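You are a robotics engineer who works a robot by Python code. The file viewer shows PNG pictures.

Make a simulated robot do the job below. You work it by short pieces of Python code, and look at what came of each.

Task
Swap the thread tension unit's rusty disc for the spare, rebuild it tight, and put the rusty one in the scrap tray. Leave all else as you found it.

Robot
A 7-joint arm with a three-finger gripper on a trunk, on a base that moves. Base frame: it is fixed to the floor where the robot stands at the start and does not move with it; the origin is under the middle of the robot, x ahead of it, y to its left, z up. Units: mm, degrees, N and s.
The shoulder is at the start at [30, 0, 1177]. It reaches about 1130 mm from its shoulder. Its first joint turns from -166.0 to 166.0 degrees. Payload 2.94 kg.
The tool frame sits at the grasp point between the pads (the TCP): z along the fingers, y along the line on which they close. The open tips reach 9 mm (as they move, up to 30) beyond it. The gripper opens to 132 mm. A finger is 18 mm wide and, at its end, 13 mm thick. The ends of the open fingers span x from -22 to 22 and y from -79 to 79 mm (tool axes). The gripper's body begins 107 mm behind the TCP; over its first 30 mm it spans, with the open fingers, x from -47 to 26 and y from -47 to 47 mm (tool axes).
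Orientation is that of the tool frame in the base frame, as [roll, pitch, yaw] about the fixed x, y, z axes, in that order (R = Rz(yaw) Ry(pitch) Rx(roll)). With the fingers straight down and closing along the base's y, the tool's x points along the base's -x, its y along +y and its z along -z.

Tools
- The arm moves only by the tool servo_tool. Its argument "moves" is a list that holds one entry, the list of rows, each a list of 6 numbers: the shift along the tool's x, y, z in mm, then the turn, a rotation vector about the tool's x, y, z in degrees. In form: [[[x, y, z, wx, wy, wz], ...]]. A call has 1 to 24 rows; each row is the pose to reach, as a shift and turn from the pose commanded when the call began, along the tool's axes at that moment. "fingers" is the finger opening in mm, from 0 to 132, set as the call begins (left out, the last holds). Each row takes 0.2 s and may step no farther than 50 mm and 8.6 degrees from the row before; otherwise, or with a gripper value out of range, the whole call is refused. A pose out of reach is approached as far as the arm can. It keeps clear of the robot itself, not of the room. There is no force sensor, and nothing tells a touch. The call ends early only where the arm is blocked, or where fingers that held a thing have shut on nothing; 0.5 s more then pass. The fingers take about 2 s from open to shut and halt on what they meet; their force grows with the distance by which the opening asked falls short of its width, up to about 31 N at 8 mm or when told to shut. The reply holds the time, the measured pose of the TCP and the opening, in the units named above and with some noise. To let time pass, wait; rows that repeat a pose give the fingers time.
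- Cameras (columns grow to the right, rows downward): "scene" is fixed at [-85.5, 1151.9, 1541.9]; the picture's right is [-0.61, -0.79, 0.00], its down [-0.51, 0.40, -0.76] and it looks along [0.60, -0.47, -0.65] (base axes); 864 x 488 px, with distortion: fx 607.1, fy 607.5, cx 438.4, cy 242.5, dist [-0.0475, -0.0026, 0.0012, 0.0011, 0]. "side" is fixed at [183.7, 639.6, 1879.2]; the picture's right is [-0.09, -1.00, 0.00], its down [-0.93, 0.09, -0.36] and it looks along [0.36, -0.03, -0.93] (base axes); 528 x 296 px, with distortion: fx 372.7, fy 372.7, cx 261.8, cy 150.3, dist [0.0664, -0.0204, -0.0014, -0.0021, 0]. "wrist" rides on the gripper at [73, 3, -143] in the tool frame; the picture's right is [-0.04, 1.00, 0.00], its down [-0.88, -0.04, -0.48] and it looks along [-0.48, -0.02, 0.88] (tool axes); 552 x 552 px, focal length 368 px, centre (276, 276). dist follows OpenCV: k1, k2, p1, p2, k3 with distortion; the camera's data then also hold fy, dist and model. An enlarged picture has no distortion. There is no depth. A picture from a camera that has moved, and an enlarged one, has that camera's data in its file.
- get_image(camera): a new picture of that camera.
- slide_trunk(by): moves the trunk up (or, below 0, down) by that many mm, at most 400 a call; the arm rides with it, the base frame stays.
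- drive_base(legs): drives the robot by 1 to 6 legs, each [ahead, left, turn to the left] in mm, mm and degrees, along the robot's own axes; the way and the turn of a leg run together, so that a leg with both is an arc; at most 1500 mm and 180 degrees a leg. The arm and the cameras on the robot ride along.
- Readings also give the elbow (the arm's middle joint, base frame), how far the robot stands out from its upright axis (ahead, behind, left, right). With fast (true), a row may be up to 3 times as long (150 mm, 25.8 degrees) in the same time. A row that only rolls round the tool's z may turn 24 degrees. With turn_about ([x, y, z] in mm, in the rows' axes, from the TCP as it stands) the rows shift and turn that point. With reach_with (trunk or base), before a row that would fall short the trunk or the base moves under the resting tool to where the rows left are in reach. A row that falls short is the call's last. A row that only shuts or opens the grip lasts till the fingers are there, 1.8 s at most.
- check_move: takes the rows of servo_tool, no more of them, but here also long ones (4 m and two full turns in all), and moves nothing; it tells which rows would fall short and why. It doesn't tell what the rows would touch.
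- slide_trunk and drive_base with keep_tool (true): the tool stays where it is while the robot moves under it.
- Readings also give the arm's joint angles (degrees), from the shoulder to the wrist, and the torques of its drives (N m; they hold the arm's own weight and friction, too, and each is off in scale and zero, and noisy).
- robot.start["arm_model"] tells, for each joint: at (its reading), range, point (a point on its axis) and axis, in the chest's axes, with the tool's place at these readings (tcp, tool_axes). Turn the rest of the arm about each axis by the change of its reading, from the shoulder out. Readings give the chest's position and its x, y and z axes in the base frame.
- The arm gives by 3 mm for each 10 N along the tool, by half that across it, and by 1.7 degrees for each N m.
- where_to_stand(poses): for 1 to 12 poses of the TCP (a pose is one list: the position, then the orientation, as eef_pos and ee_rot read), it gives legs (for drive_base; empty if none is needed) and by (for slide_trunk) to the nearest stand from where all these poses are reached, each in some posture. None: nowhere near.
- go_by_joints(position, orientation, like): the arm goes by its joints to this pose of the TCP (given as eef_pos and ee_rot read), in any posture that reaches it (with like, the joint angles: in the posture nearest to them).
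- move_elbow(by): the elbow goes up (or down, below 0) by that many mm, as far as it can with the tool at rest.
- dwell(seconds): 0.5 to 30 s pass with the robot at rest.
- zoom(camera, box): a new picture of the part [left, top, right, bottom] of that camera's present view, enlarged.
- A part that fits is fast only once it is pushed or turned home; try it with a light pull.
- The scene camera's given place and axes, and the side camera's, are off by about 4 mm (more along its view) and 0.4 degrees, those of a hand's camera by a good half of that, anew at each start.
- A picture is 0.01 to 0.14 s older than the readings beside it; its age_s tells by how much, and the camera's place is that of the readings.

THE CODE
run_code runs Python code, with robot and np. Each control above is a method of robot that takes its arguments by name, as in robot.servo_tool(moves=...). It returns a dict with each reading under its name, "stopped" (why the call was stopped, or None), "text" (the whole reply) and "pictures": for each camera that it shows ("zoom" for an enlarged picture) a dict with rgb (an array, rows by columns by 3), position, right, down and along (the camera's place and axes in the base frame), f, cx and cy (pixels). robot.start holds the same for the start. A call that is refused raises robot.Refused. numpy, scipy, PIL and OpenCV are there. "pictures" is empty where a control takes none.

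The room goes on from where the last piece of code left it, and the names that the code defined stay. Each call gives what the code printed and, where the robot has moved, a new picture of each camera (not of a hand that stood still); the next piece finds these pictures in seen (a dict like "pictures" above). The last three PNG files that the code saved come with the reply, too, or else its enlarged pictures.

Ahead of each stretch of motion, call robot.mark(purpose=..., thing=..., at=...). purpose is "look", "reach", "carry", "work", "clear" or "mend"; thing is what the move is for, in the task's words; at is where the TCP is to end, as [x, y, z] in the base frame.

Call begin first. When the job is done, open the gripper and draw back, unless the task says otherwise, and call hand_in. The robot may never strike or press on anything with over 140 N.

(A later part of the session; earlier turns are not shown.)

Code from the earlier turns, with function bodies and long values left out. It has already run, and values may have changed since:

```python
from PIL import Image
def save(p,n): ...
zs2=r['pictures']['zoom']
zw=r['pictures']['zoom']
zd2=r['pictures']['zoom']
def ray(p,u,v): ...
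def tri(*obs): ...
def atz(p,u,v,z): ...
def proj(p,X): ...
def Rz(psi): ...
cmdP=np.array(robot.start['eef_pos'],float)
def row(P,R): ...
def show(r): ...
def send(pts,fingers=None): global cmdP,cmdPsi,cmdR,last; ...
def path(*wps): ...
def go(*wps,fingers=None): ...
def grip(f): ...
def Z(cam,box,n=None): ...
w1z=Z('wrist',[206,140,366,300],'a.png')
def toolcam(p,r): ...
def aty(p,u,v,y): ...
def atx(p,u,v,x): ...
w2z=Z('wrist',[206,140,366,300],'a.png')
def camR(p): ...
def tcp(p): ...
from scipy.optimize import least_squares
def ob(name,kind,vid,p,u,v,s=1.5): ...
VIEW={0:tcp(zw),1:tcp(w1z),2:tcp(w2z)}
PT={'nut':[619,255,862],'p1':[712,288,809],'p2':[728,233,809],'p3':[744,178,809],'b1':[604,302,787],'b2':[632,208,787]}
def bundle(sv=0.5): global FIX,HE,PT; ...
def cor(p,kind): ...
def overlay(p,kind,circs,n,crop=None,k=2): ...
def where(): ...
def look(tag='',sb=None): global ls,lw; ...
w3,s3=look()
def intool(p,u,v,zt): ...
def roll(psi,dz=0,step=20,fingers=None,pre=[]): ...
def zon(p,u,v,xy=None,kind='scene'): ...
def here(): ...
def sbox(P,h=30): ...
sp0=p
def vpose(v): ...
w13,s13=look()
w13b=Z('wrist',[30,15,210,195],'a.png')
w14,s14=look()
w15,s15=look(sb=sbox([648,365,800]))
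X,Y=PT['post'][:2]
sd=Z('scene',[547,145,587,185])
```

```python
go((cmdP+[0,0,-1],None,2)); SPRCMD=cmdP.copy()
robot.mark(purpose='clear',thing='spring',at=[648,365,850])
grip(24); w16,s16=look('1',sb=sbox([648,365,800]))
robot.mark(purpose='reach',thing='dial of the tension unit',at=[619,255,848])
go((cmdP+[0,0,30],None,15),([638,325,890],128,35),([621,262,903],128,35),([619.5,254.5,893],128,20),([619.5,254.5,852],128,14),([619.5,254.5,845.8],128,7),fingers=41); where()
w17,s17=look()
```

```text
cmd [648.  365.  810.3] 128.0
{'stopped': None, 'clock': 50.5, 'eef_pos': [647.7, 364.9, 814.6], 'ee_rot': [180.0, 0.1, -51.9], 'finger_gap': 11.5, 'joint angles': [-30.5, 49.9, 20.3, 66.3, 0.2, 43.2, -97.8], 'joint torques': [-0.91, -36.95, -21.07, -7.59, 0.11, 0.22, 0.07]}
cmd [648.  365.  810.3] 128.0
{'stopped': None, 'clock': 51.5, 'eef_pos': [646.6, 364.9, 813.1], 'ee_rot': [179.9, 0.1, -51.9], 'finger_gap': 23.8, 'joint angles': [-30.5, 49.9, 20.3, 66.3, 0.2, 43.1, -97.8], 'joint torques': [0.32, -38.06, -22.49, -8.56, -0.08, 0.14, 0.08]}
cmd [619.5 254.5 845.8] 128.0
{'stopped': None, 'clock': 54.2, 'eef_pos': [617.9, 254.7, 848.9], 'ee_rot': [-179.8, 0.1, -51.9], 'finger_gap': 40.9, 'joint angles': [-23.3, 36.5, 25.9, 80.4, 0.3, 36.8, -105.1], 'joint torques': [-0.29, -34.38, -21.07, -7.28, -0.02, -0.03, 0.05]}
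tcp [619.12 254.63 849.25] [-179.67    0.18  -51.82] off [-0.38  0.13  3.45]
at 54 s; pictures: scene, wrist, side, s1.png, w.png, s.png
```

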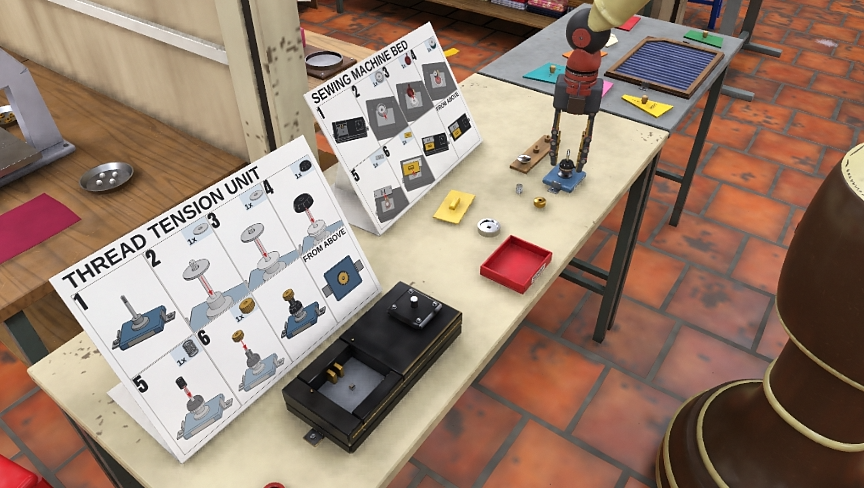

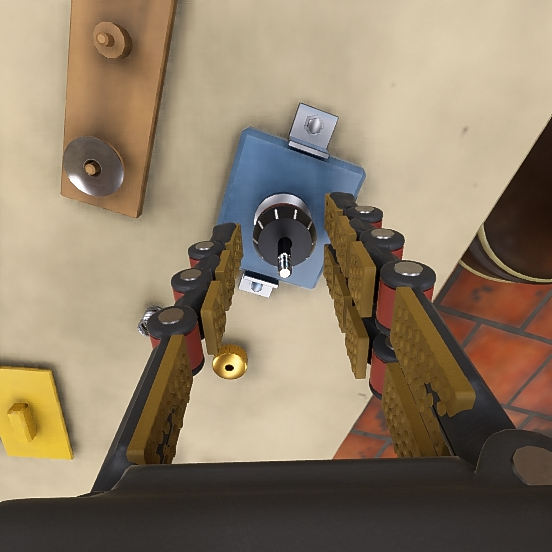

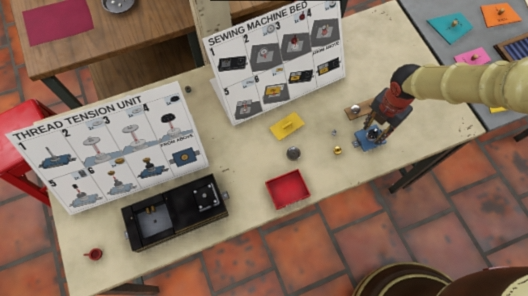

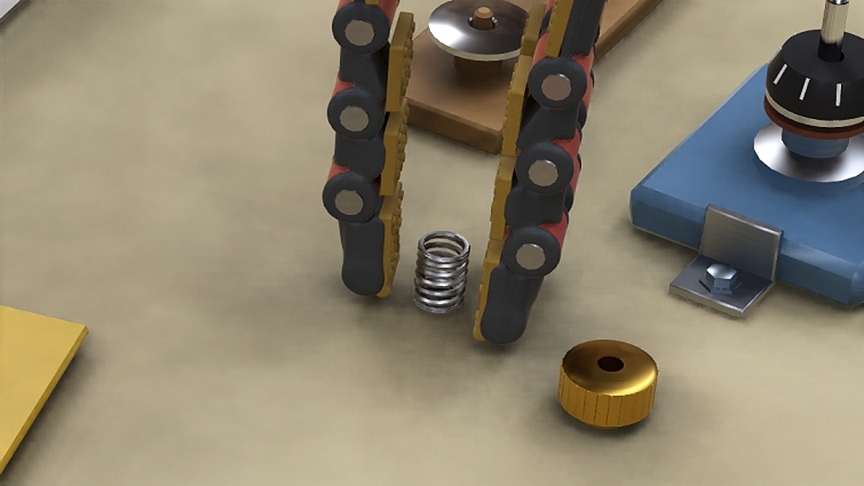

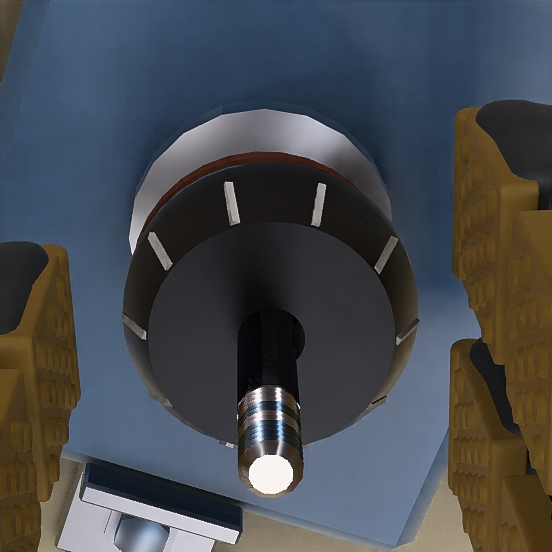

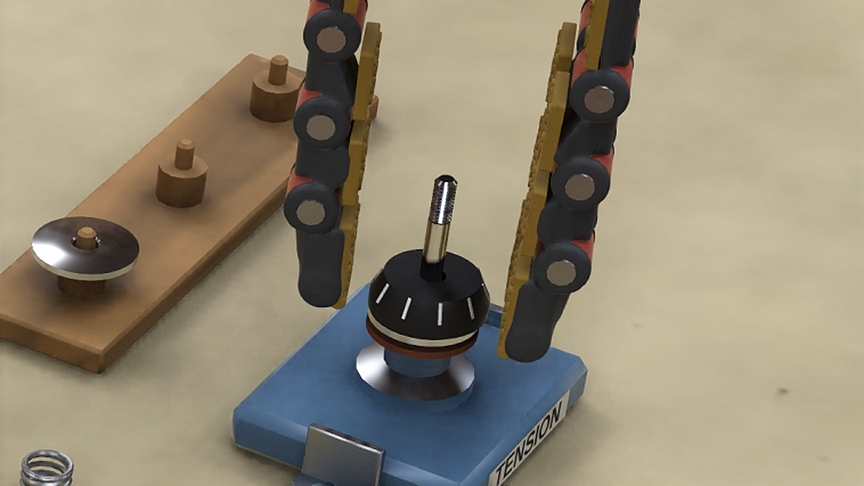

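```python
def ztip(g): return 29.08-((g-36)/2)**2/130
def solve(wobs,sp=None,thumb=None,finger=None,gap=None):
    gap=gap or last['finger_gap'];P0,R=tcp(wobs[0][0]);g=gap/2+.37
    def res(d):
        e=list(d/1.5)
        for p,Xw,u,v in wobs: e+=list((proj(cor(p,'wrist'),np.array(Xw)-d)-[u,v])/1.5)
        if sp is not None:
            q=cor(sp,'scene')
            if thumb: e+=list((proj(q,P0+d+R.apply([-8.83,-g,ztip(gap)]))-thumb)/np.array([4,1.5]))
            if finger: e+=list((proj(q,P0+d+R.apply([-21.83,g,ztip(gap)]))-finger)/np.array([4,1.5]))
        return e
    o=least_squares(res,np.zeros(3));P=P0+o.x
    print('TCP',P.round(2),'tip z',round(P[2]-ztip(gap),2),'off',(P-cmdP).round(2),'res',o.fun.round(1));return P,R
P,R=solve([(w17,PT['post'],270.5,474)],s17,(342,308),(502,357))
```

```text
TCP [618.71 255.57 849.52] tip z 820.48 off [-0.79  1.07  3.72] res [-0.3  0.6  0.2 -0.1  0.1  0.6  0.2 -1.  -0.3]
at 54 s; pictures: none, as the robot has not moved
```

```python
go((cmdP+[0.2,-0.1,-2.2],None,3)); grip(24); where(); w18,s18=look()
```

```text
cmd [619.7 254.4 843.6] 128.0
{'stopped': None, 'clock': 54.8, 'eef_pos': [619.0, 254.9, 847.8], 'ee_rot': [-179.9, 0.1, -51.9], 'finger_gap': 40.9, 'joint angles': [-23.3, 37.8, 23.8, 81.7, 0.3, 36.3, -105.1], 'joint torques': [0.93, -34.69, -20.86, -7.14, -0.03, 0.12, -0.08]}
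cmd [619.7 254.4 843.6] 128.0
{'stopped': None, 'clock': 56.2, 'eef_pos': [619.0, 254.0, 846.1], 'ee_rot': [-180.0, 0.1, -51.9], 'finger_gap': 29.6, 'joint angles': [-23.2, 37.9, 23.7, 81.6, 0.2, 36.5, -105.1], 'joint torques': [0.47, -35.09, -20.99, -6.81, 0.07, 0.07, -0.03]}
tcp [619.34 254.36 847.9 ] [-1.7991e+02  7.0000e-02 -5.1950e+01] off [-0.36 -0.04  4.3 ]
at 56 s; pictures: scene, wrist, side, w.png, s.png
```

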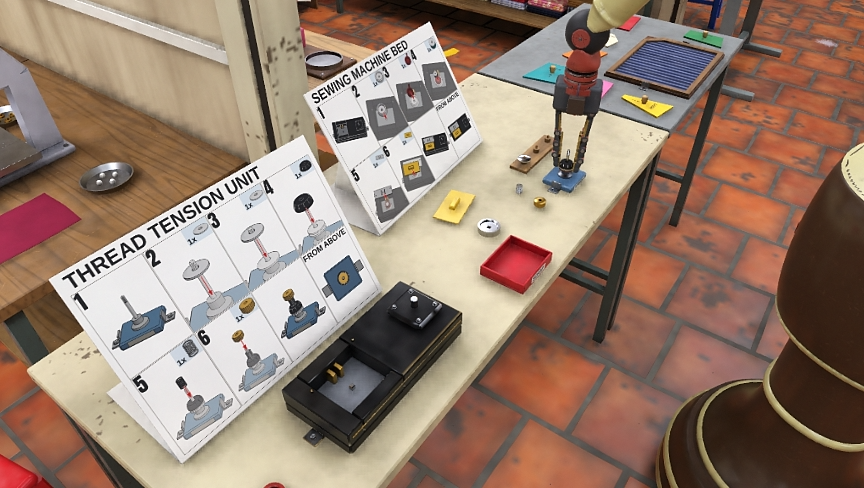

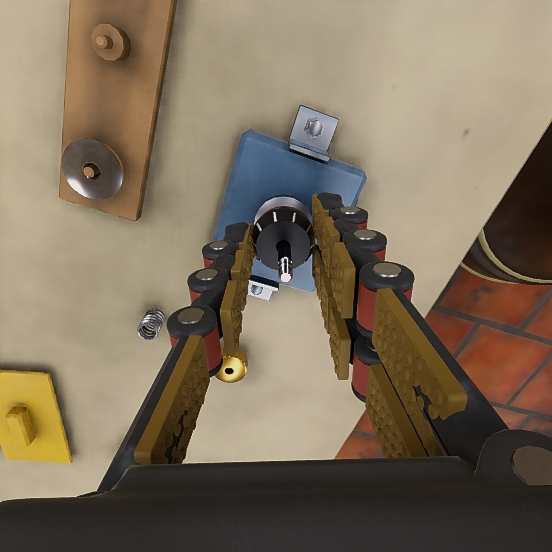

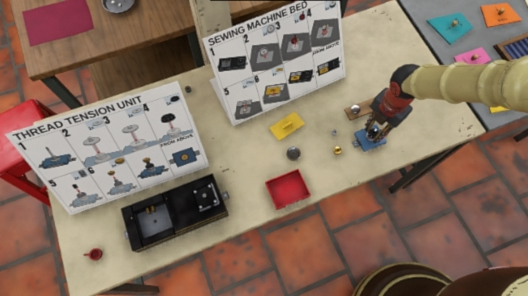

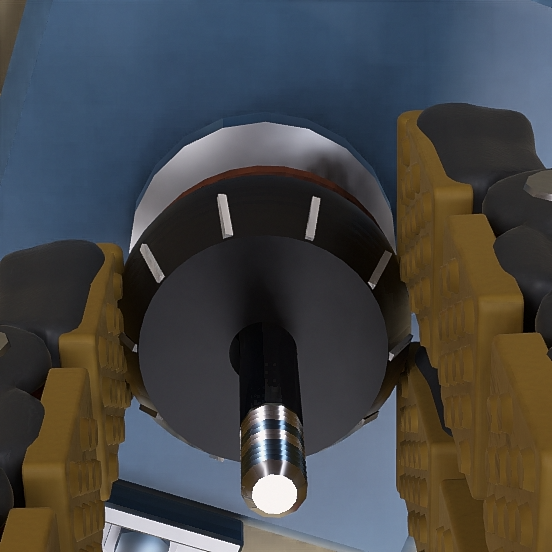

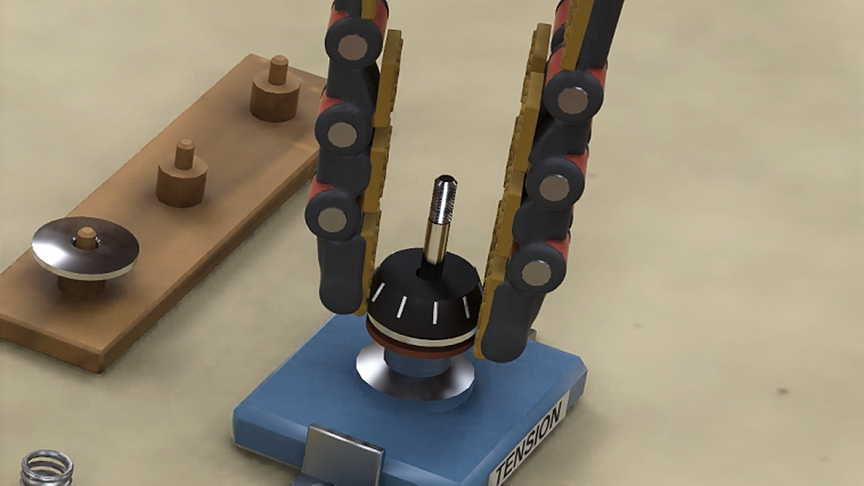

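```python
P18,_=solve([(w18,PT['post'],274.5,493)],s18,(361,315),(478,358))
robot.mark(purpose='carry',thing='dial',at=[749.4,175.7,827])
go((cmdP+[-0.5,-0.2,4],None,4),(cmdP+[-0.5,-0.2,50],None,10)); where(); w19,s19=look()
```

```text
TCP [619.48 255.01 847.59] tip z 818.59 off [-0.22  0.61  3.99] res [ 0.1  0.4 -0.2 -0.   0.   0.9  0.3 -0.7 -0.4]
cmd [619.2 254.2 893.6] 128.0
{'stopped': None, 'clock': 58.1, 'eef_pos': [619.4, 254.2, 896.4], 'ee_rot': [-180.0, 0.1, -51.9], 'finger_gap': 29.6, 'joint angles': [-23.3, 33.8, 22.3, 83.0, 0.2, 40.6, -105.0], 'joint torques': [0.74, -33.36, -21.17, -8.69, 0.04, 0.1, -0.05]}
tcp [619.14 255.21 896.7 ] [-179.93    0.23  -51.93] off [-0.06  1.01  3.1 ]
at 58 s; pictures: scene, wrist, side, w.png, s.png
```

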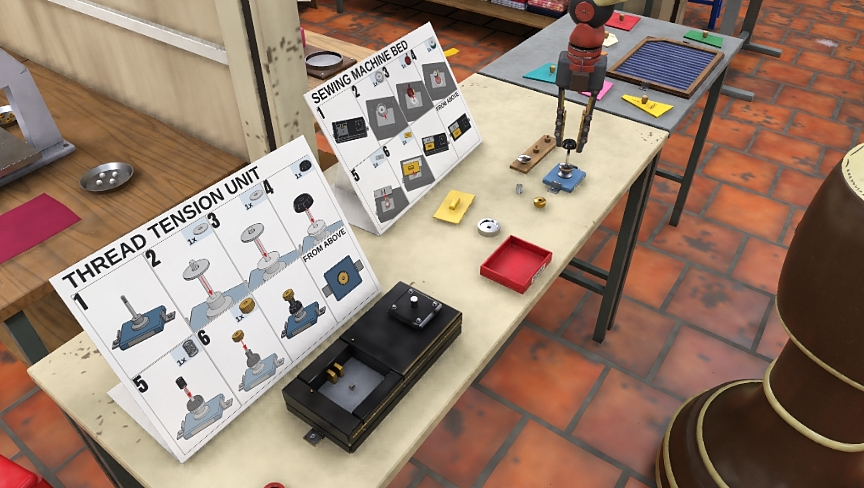

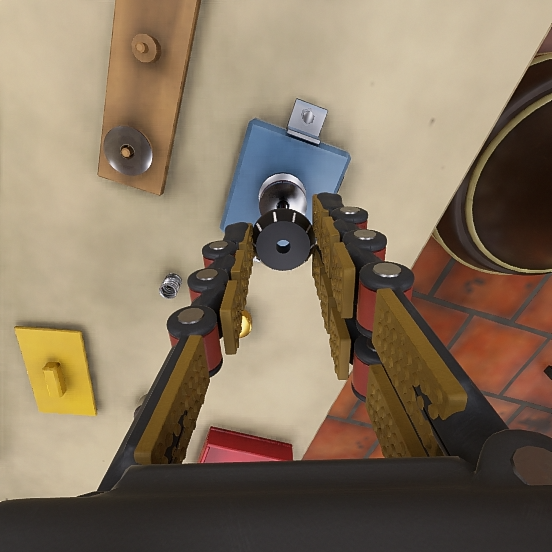

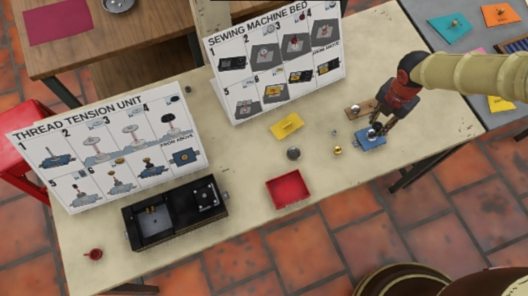

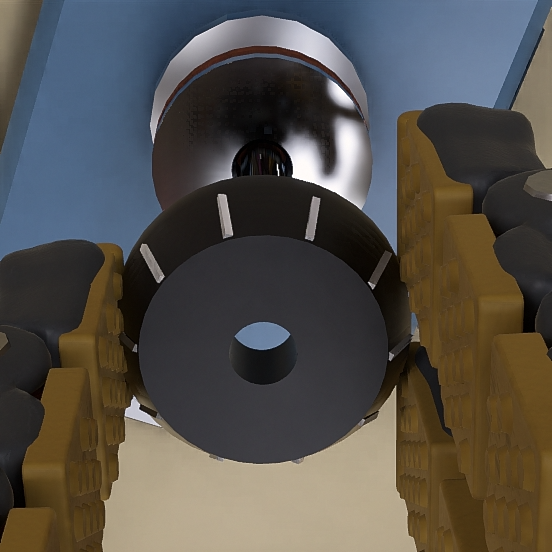

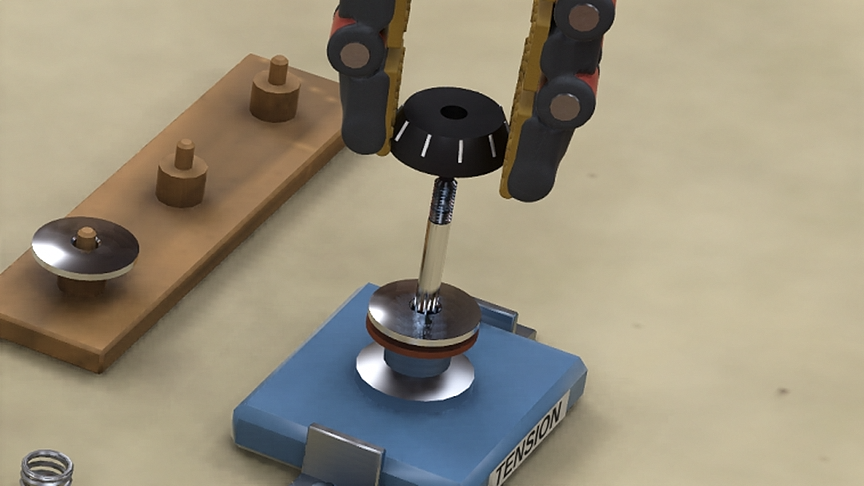

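```python
DT=intool(w19,263,353,18.4);print('dial in tool',DT)
sd2=Z('scene',[547,145,587,185],'a.png')
go(([645,239,896],128,30),([730,187,888],128,35),([749.7,175,876],128,20)); where()
w20,s20=look(sb=sbox([749,176,830]))
```

```text
dial in tool [ 0.26 -0.1  18.4 ]
cmd [749.7 175.  876. ] 128.0
{'stopped': None, 'clock': 60.0, 'eef_pos': [747.4, 174.8, 878.8], 'ee_rot': [-180.0, 0.1, -51.9], 'finger_gap': 29.6, 'joint angles': [-13.5, 48.4, 16.2, 65.2, 0.2, 49.8, -114.7], 'joint torques': [-0.03, -39.09, -23.01, -9.31, -0.09, 0.02, 0.07]}
tcp [747.98 175.44 879.03] [-1.7982e+02  1.7000e-01 -5.1870e+01] off [-1.72  0.44  3.03]
at 60 s; pictures: scene, wrist, side, a.png, w.png, s.png
```

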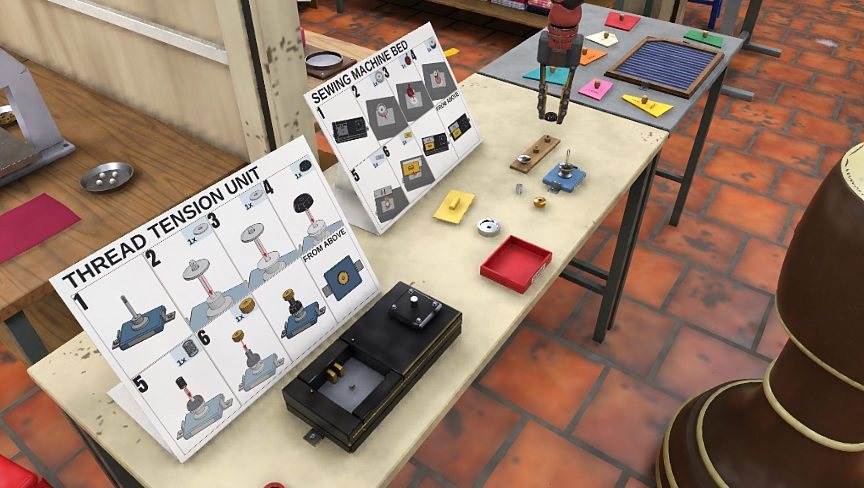

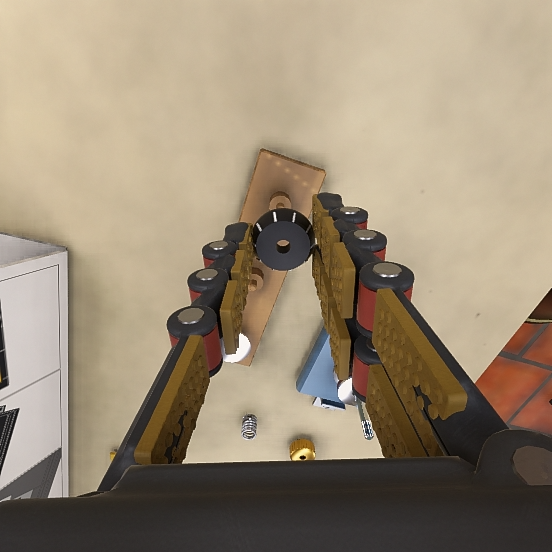

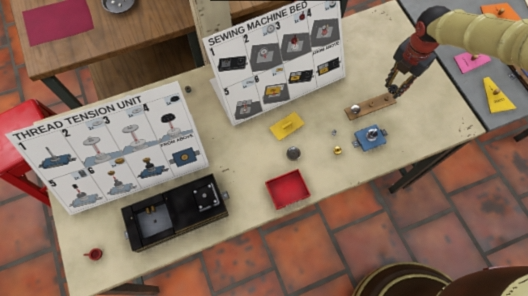

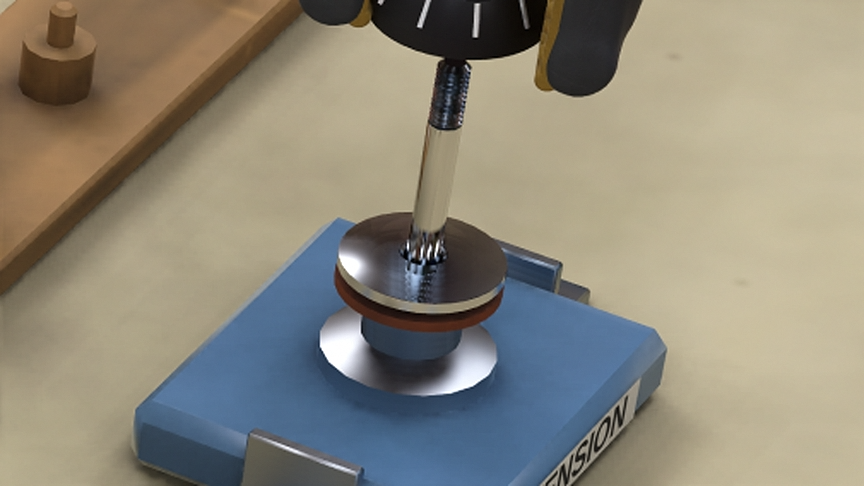

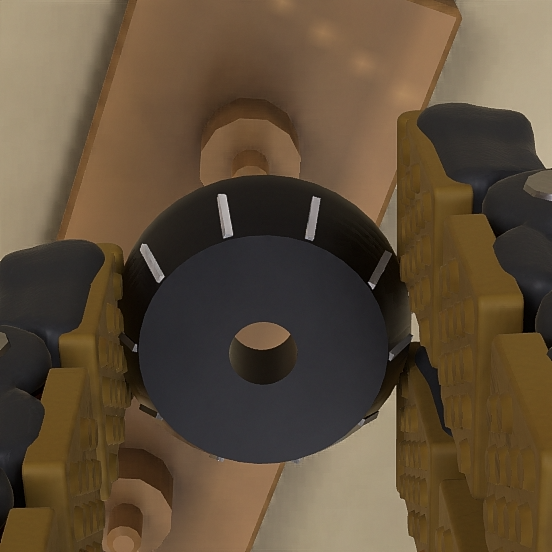

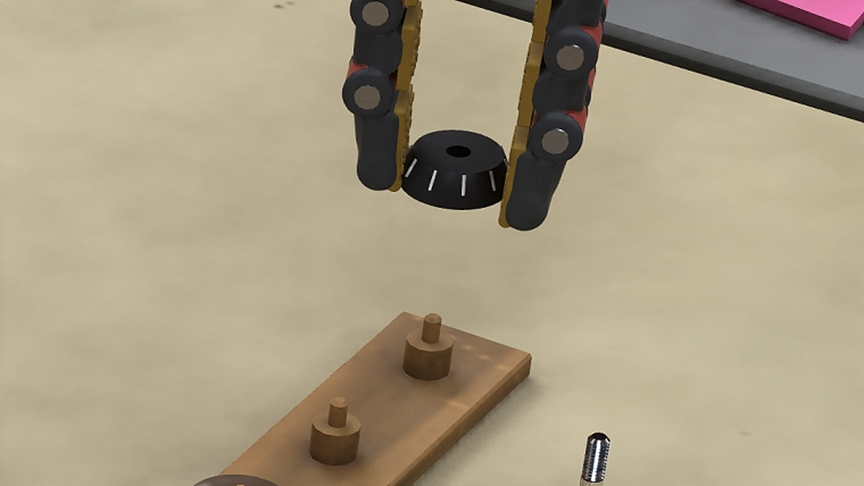

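```python
def solve2(wobs,sobs,part=None):
    P0,R=tcp(wobs[0][0])
    def res(d):
        e=list(d/1.5)
        for p,Xw,u,v in wobs: e+=list((proj(cor(p,'wrist'),np.array(Xw)-d)-[u,v])/1.5)
        for p,Xt,u,v in sobs: e+=list((proj(cor(p,'scene'),P0+d+R.apply(Xt))-[u,v])/1.0)
        return e
    o=least_squares(res,np.zeros(3));P=P0+o.x
    print('TCP',P.round(2),'off',(P-cmdP).round(2),'res',o.fun.round(1))
    if part is not None: print('part',(P+R.apply(part)).round(2))
    return P,R
print('collar z',zon(s20,430,339.5,PT['p3'][:2]),zon(s20,337,424,PT['p2'][:2]),'top',zon(s20,433,316,PT['p3'][:2]))
c3=np.r_[PT['p3'][:2],798.3]
P,R=solve2([(w20,PT['p2'],123,543),(w20,c3,250.5,165)],[(s20,DT,458.5,151.5)],DT); print(PT['p3'])
solve([(w20,PT['p2'],123,543),(w20,c3,250.5,165)],s20,(395,190),(502,226))
w20b=Z('wrist',[236,130,356,250],'a.png')
```

```text
collar z [749.31 175.6  798.27] [731.93 231.28 798.58] top [749.35 175.63 806.19]
TCP [748.37 175.4  878.8 ] off [-1.33  0.4   2.8 ] res [ 0.3 -0.  -0.2 -0.   0.5 -0.5 -0.4 -0.7 -0.3]
part [748.62 175.33 860.4 ]
[749.4494493  175.72355424 805.62643664]
TCP [748.54 175.22 879.36] tip z 850.35 off [-1.16  0.22  3.36] res [ 0.4 -0.1  0.2  0.3  0.1 -0.4 -0.2  0.6  0.4 -0.8 -0.3]
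at 60 s; pictures: a.png
```

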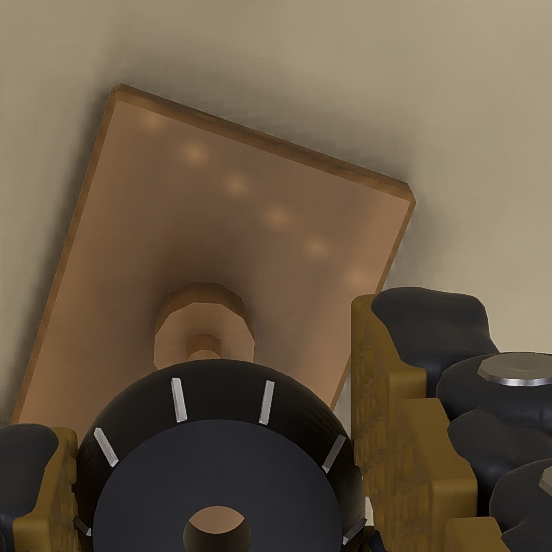

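```python
go((cmdP+[0.8,0.4,-41.5],None,14)); where()
w21,s21=look(sb=sbox([749,176,830])); w21b=Z('wrist',[216,220,336,340],'a.png'); print(proj(cor(w21b,'wrist'),PT['p2']))
```

```text
cmd [750.5 175.4 834.5] 128.0
{'stopped': None, 'clock': 61.0, 'eef_pos': [749.5, 176.4, 836.8], 'ee_rot': [-180.0, 0.1, -51.9], 'finger_gap': 29.6, 'joint angles': [-13.6, 51.9, 17.0, 63.4, 0.2, 47.4, -114.6], 'joint torques': [0.31, -39.19, -22.86, -8.95, 0.1, 0.05, -0.06]}
tcp [750.41 176.6  837.13] [-179.91    0.18  -51.87] off [-0.09  1.2   2.63]
[168.2393252  483.55066716]
at 61 s; pictures: scene, wrist, side, w.png, s.png, a.png
```

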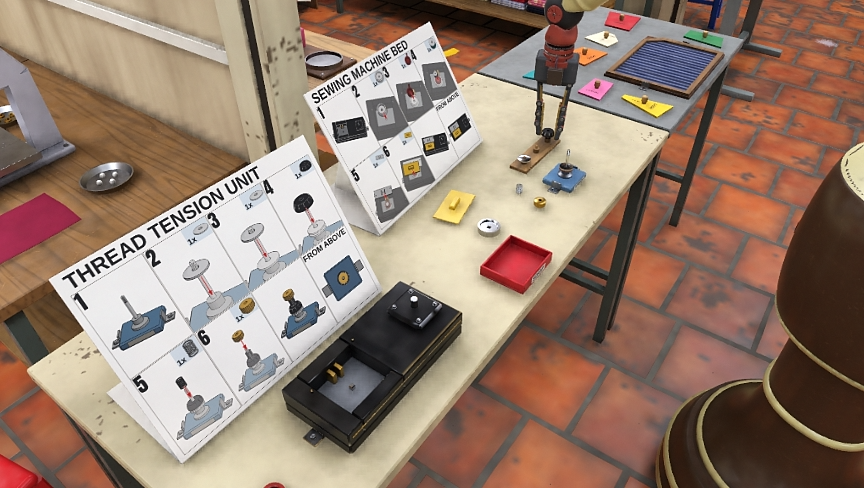

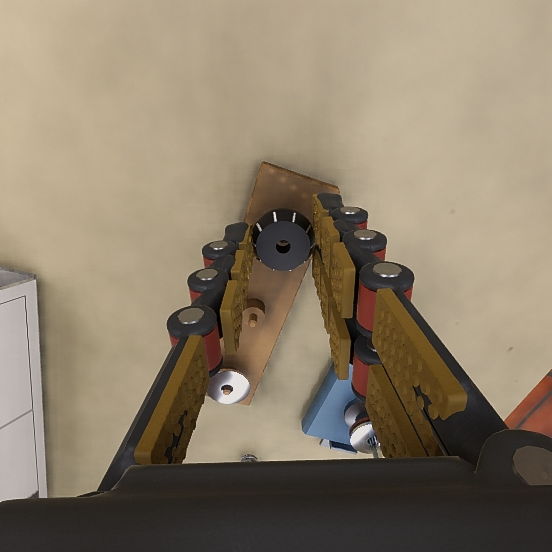

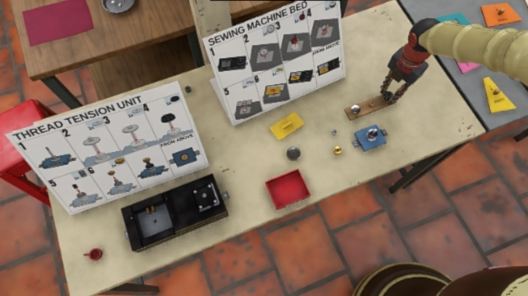

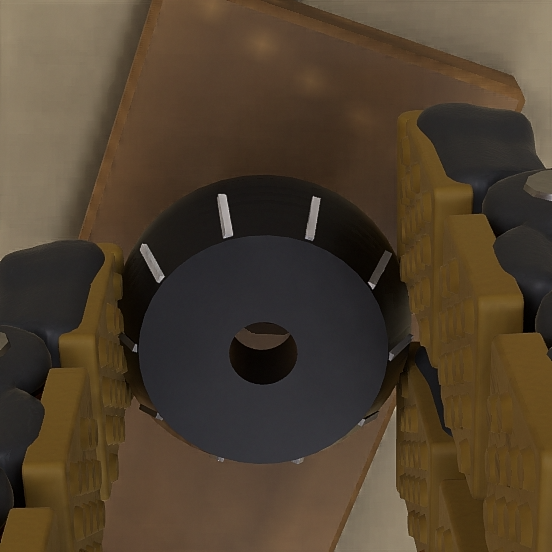

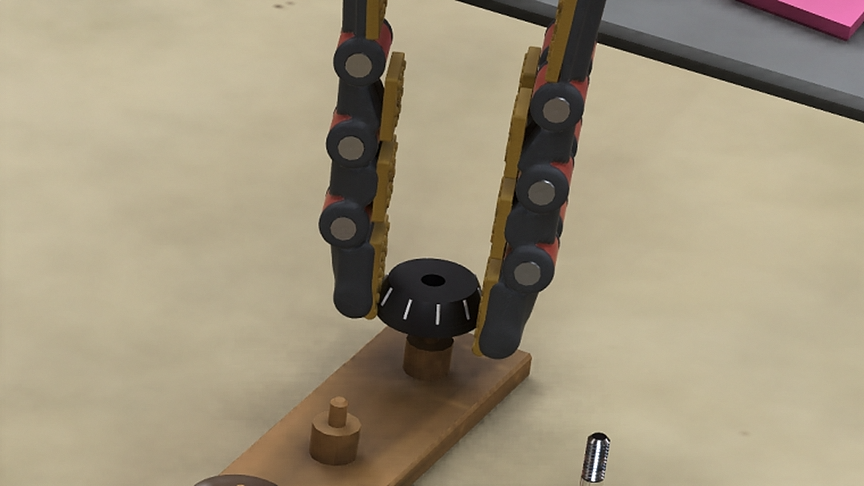

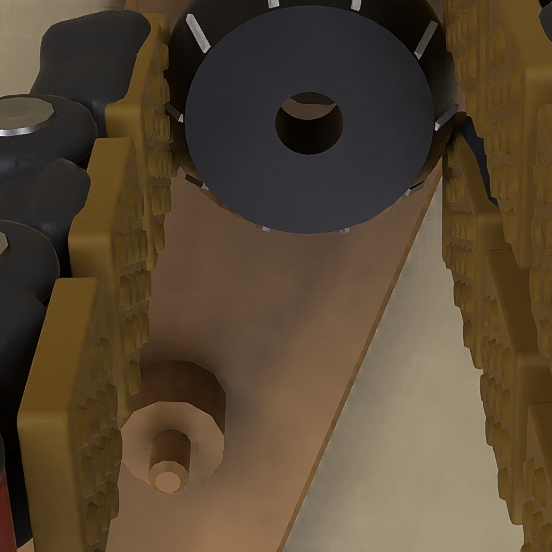

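```python
P,R=solve2([(w21b,PT['p2'],169,482)],[(s21,DT,433,280.5)],DT)
D=P+R.apply(DT); e=PT['p3'][:2]-D[:2]; dz=798.4+10.4-D[2]-0.5; print(e,dz)
if np.linalg.norm(e)<2:
    go((cmdP+np.r_[e*.8,-1],None,3),(cmdP+np.r_[e*.8,dz],None,3)); where()
    w22,s22=look(sb=sbox([749,176,830]))
```

```text
TCP [750.08 177.11 836.61] off [-0.42  1.71  2.11] res [-0.2  0.3 -0.3 -0.6  0.1 -0.9 -0.3]
part [750.31 177.03 818.21]
[-0.8567806  -1.30755139] -9.91225943089296
cmd [749.8 174.4 824.6] 128.0
{'stopped': None, 'clock': 62.0, 'eef_pos': [748.1, 174.7, 826.9], 'ee_rot': [-180.0, 0.1, -51.9], 'finger_gap': 29.6, 'joint angles': [-13.6, 52.6, 17.3, 63.1, 0.2, 46.6, -114.6], 'joint torques': [0.36, -40.3, -23.25, -9.08, 0.05, 0.05, 0.0]}
tcp [748.71 176.59 826.89] [-1.7994e+02  1.4000e-01 -5.1880e+01] off [-1.11  2.24  2.3 ]
at 62 s; pictures: scene, wrist, side, w.png, s.png
```

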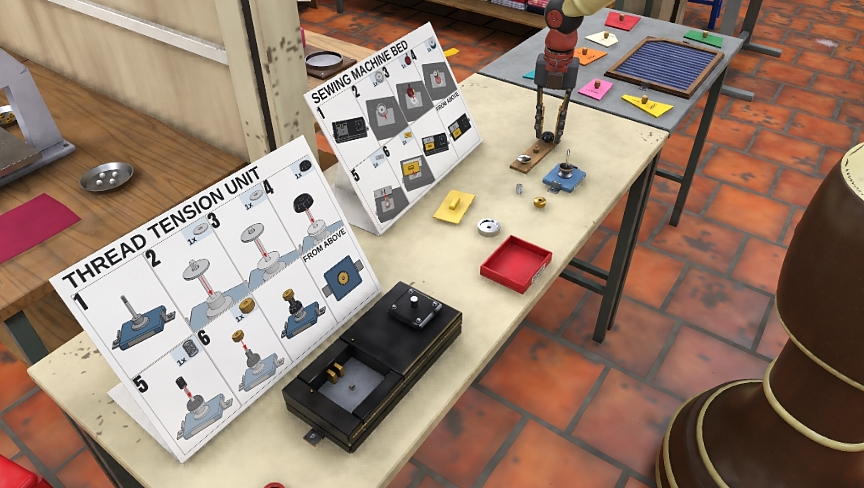

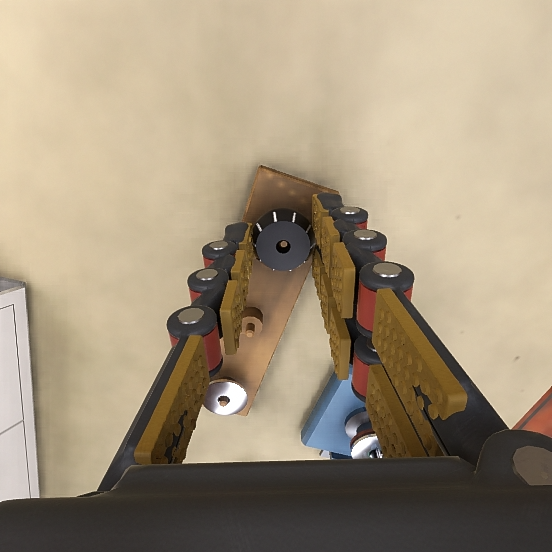

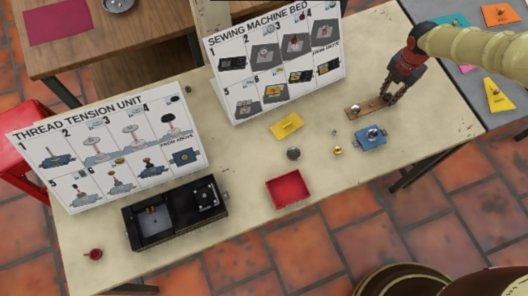

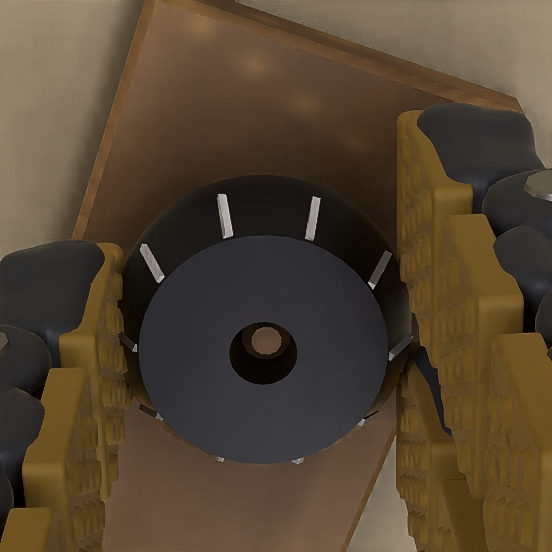

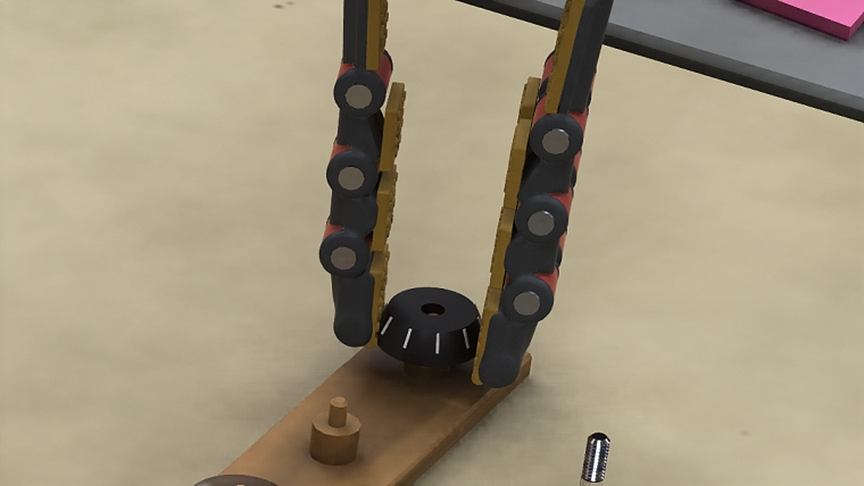

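```python
DIALCMD=cmdP.copy()
robot.mark(purpose='clear',thing='dial',at=[749.4,175.7,855])
grip(41); w23,s23=look('1',sb=sbox([749,176,830]))
robot.mark(purpose='reach',thing='good upper disc of the tension unit',at=[619,255,843.4])
go((cmdP+[0,0,28],None,14),([700,205,890],128,35),([630,248,902],128,35),([619.4,254.3,893],128,20),([619.4,254.3,846],128,14),([619.4,254.3,839.8],128,7)); where()
w24,s24=look()
```

```text
cmd [749.8 174.4 824.6] 128.0
{'stopped': None, 'clock': 62.8, 'eef_pos': [748.4, 174.4, 827.2], 'ee_rot': [179.9, 0.1, -51.9], 'finger_gap': 41.1, 'joint angles': [-13.6, 52.7, 17.2, 63.0, 0.1, 46.8, -114.6], 'joint torques': [0.62, -39.6, -22.92, -9.08, 0.0, 0.06, 0.02]}
cmd [619.4 254.3 839.8] 128.0
{'stopped': None, 'clock': 65.8, 'eef_pos': [618.4, 255.0, 842.5], 'ee_rot': [179.8, 0.0, -51.9], 'finger_gap': 41.1, 'joint angles': [-23.3, 37.7, 25.1, 80.5, 0.2, 36.5, -105.0], 'joint torques': [0.27, -34.62, -20.79, -7.3, -0.03, 0.09, 0.06]}
tcp [618.76 254.46 842.42] [179.85   0.18 -51.91] off [-0.64  0.16  2.62]
at 66 s; pictures: scene, wrist, side, s1.png, w.png, s.png
```

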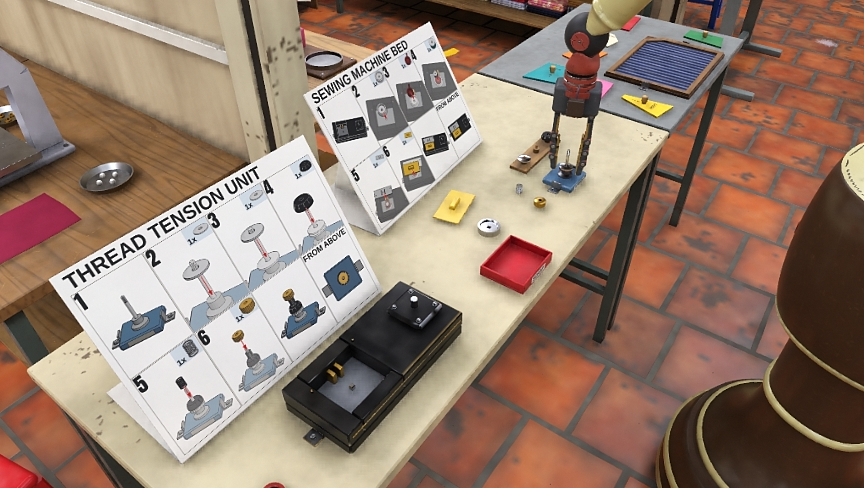

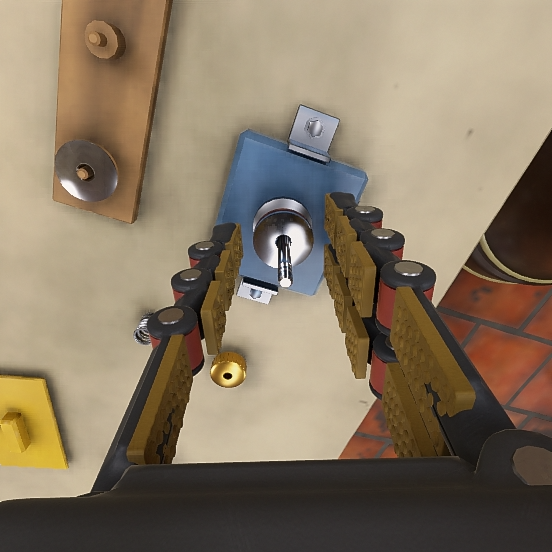

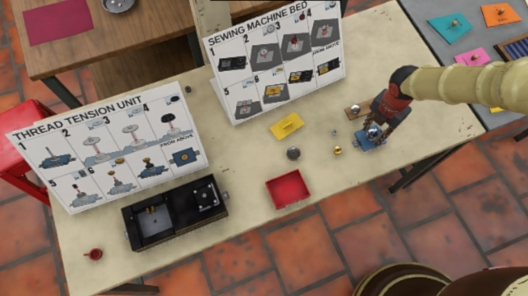

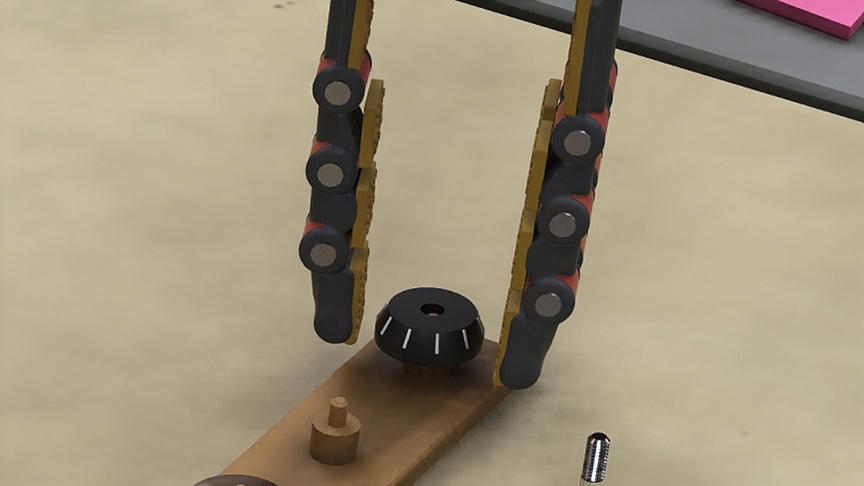

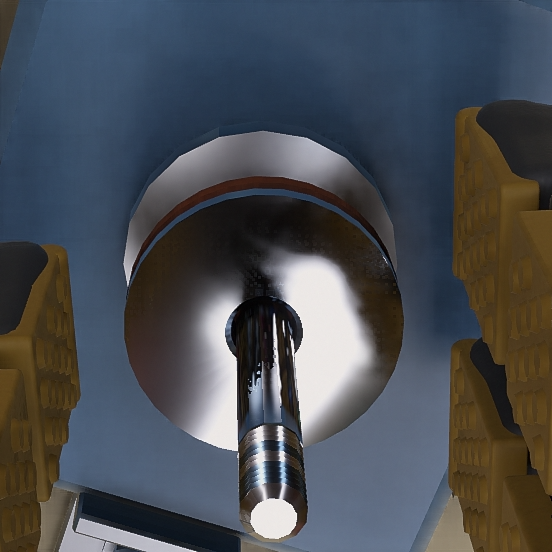

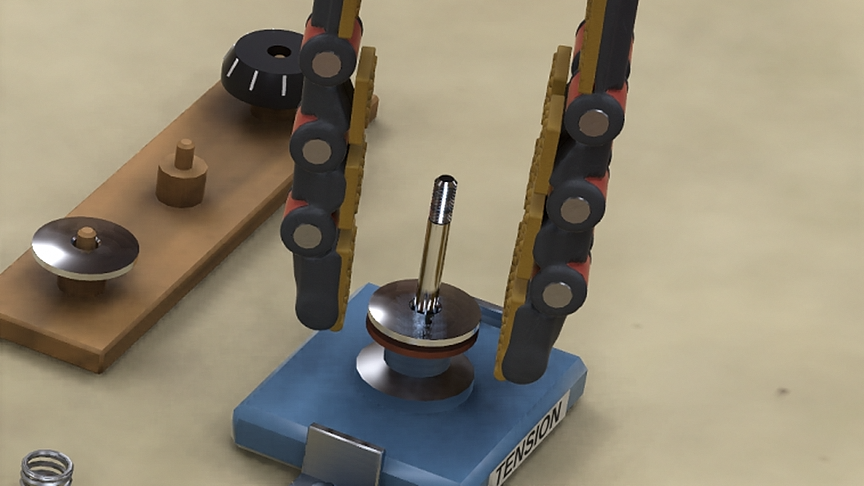

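```python
P,R=solve([(w24,PT['post'],273.5,518.5)],s24,(339,330),(499,380))
overlay(sd2,'scene',[(X,Y,817.6,15),(X,Y,815.6,15),(X,Y,813.6,15),(X,Y,811.6,15)],'a.png',crop=[320,190,530,350],k=5)
overlay(w24,'wrist',[(X,Y,817.6,15)],'b.png',k=2)
```

```text
TCP [618.95 255.26 842.16] tip z 813.13 off [-0.45  0.96  2.36] res [ 0.1  0.5 -0.2 -0.1  0.   0.7  0.8 -0.9 -0.9]
at 66 s; pictures: a.png, b.png
```

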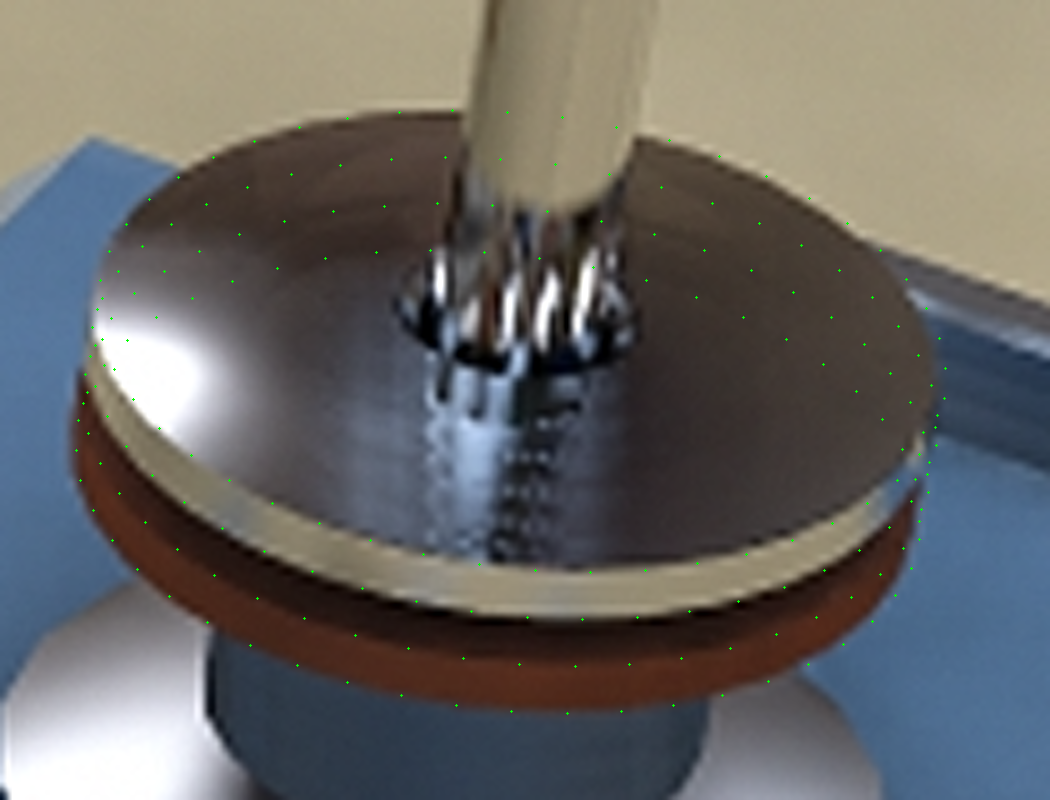

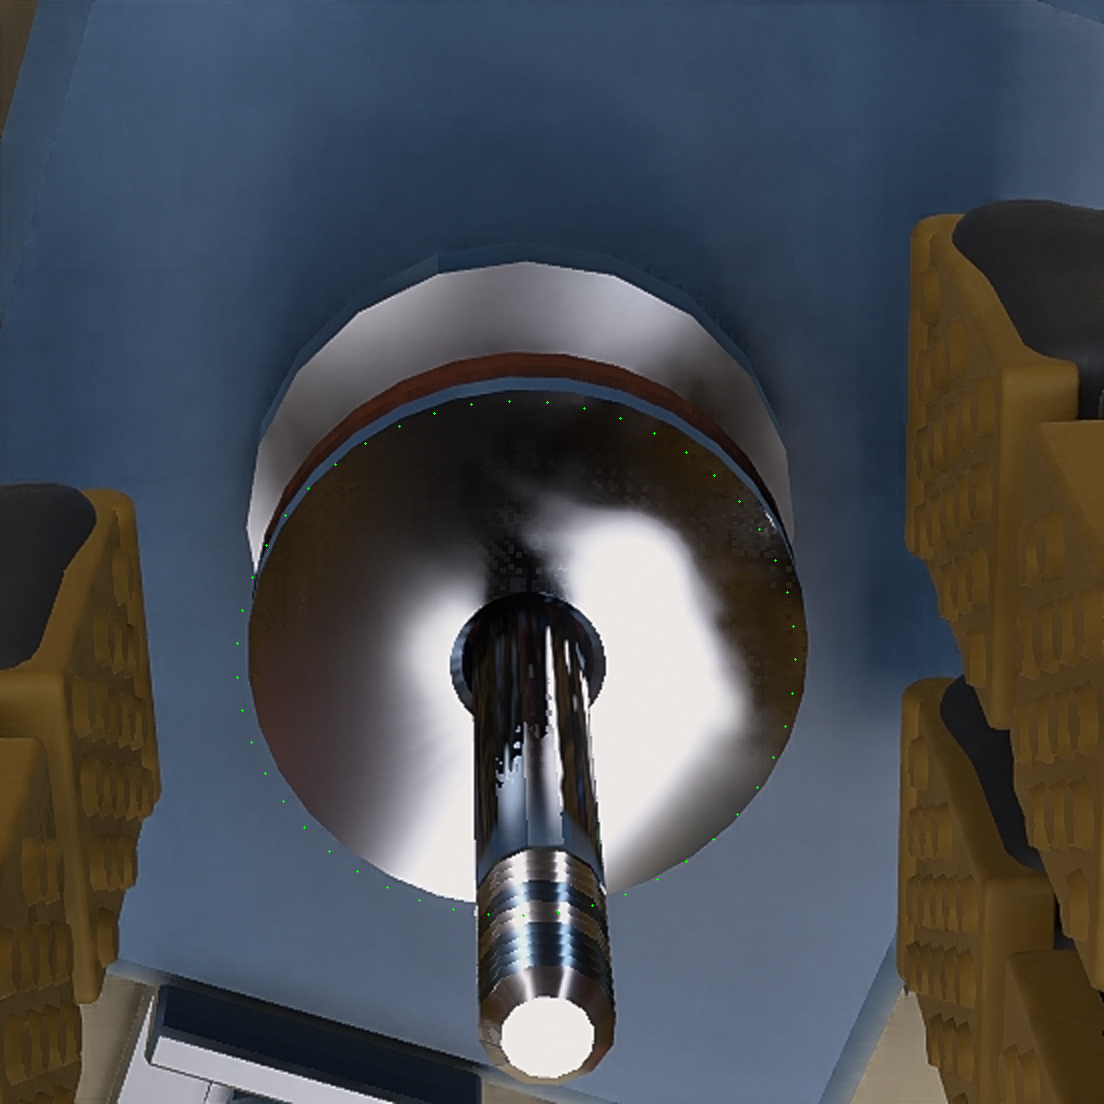

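```python
go((cmdP+[0,0,1.7],None,3)); grip(24); where(); w25,s25=look()
```

```text
cmd [619.4 254.3 841.5] 128.0
{'stopped': None, 'clock': 66.2, 'eef_pos': [618.4, 254.3, 844.7], 'ee_rot': [179.9, 0.0, -51.9], 'finger_gap': 41.1, 'joint angles': [-23.3, 37.5, 25.1, 80.5, 0.2, 36.6, -105.0], 'joint torques': [0.09, -33.83, -21.07, -7.14, -0.01, 0.18, 0.0]}
cmd [619.4 254.3 841.5] 128.0
{'stopped': None, 'clock': 67.7, 'eef_pos': [619.2, 253.9, 844.8], 'ee_rot': [-180.0, 0.1, -52.0], 'finger_gap': 27.5, 'joint angles': [-23.2, 37.5, 25.1, 80.5, 0.3, 36.6, -105.1], 'joint torques': [0.57, -34.65, -20.97, -7.83, 0.06, 0.02, 0.08]}
tcp [619.35 255.19 844.4 ] [-179.88    0.23  -51.93] off [-0.05  0.89  2.9 ]
at 68 s; pictures: scene, wrist, side, w.png, s.png
```

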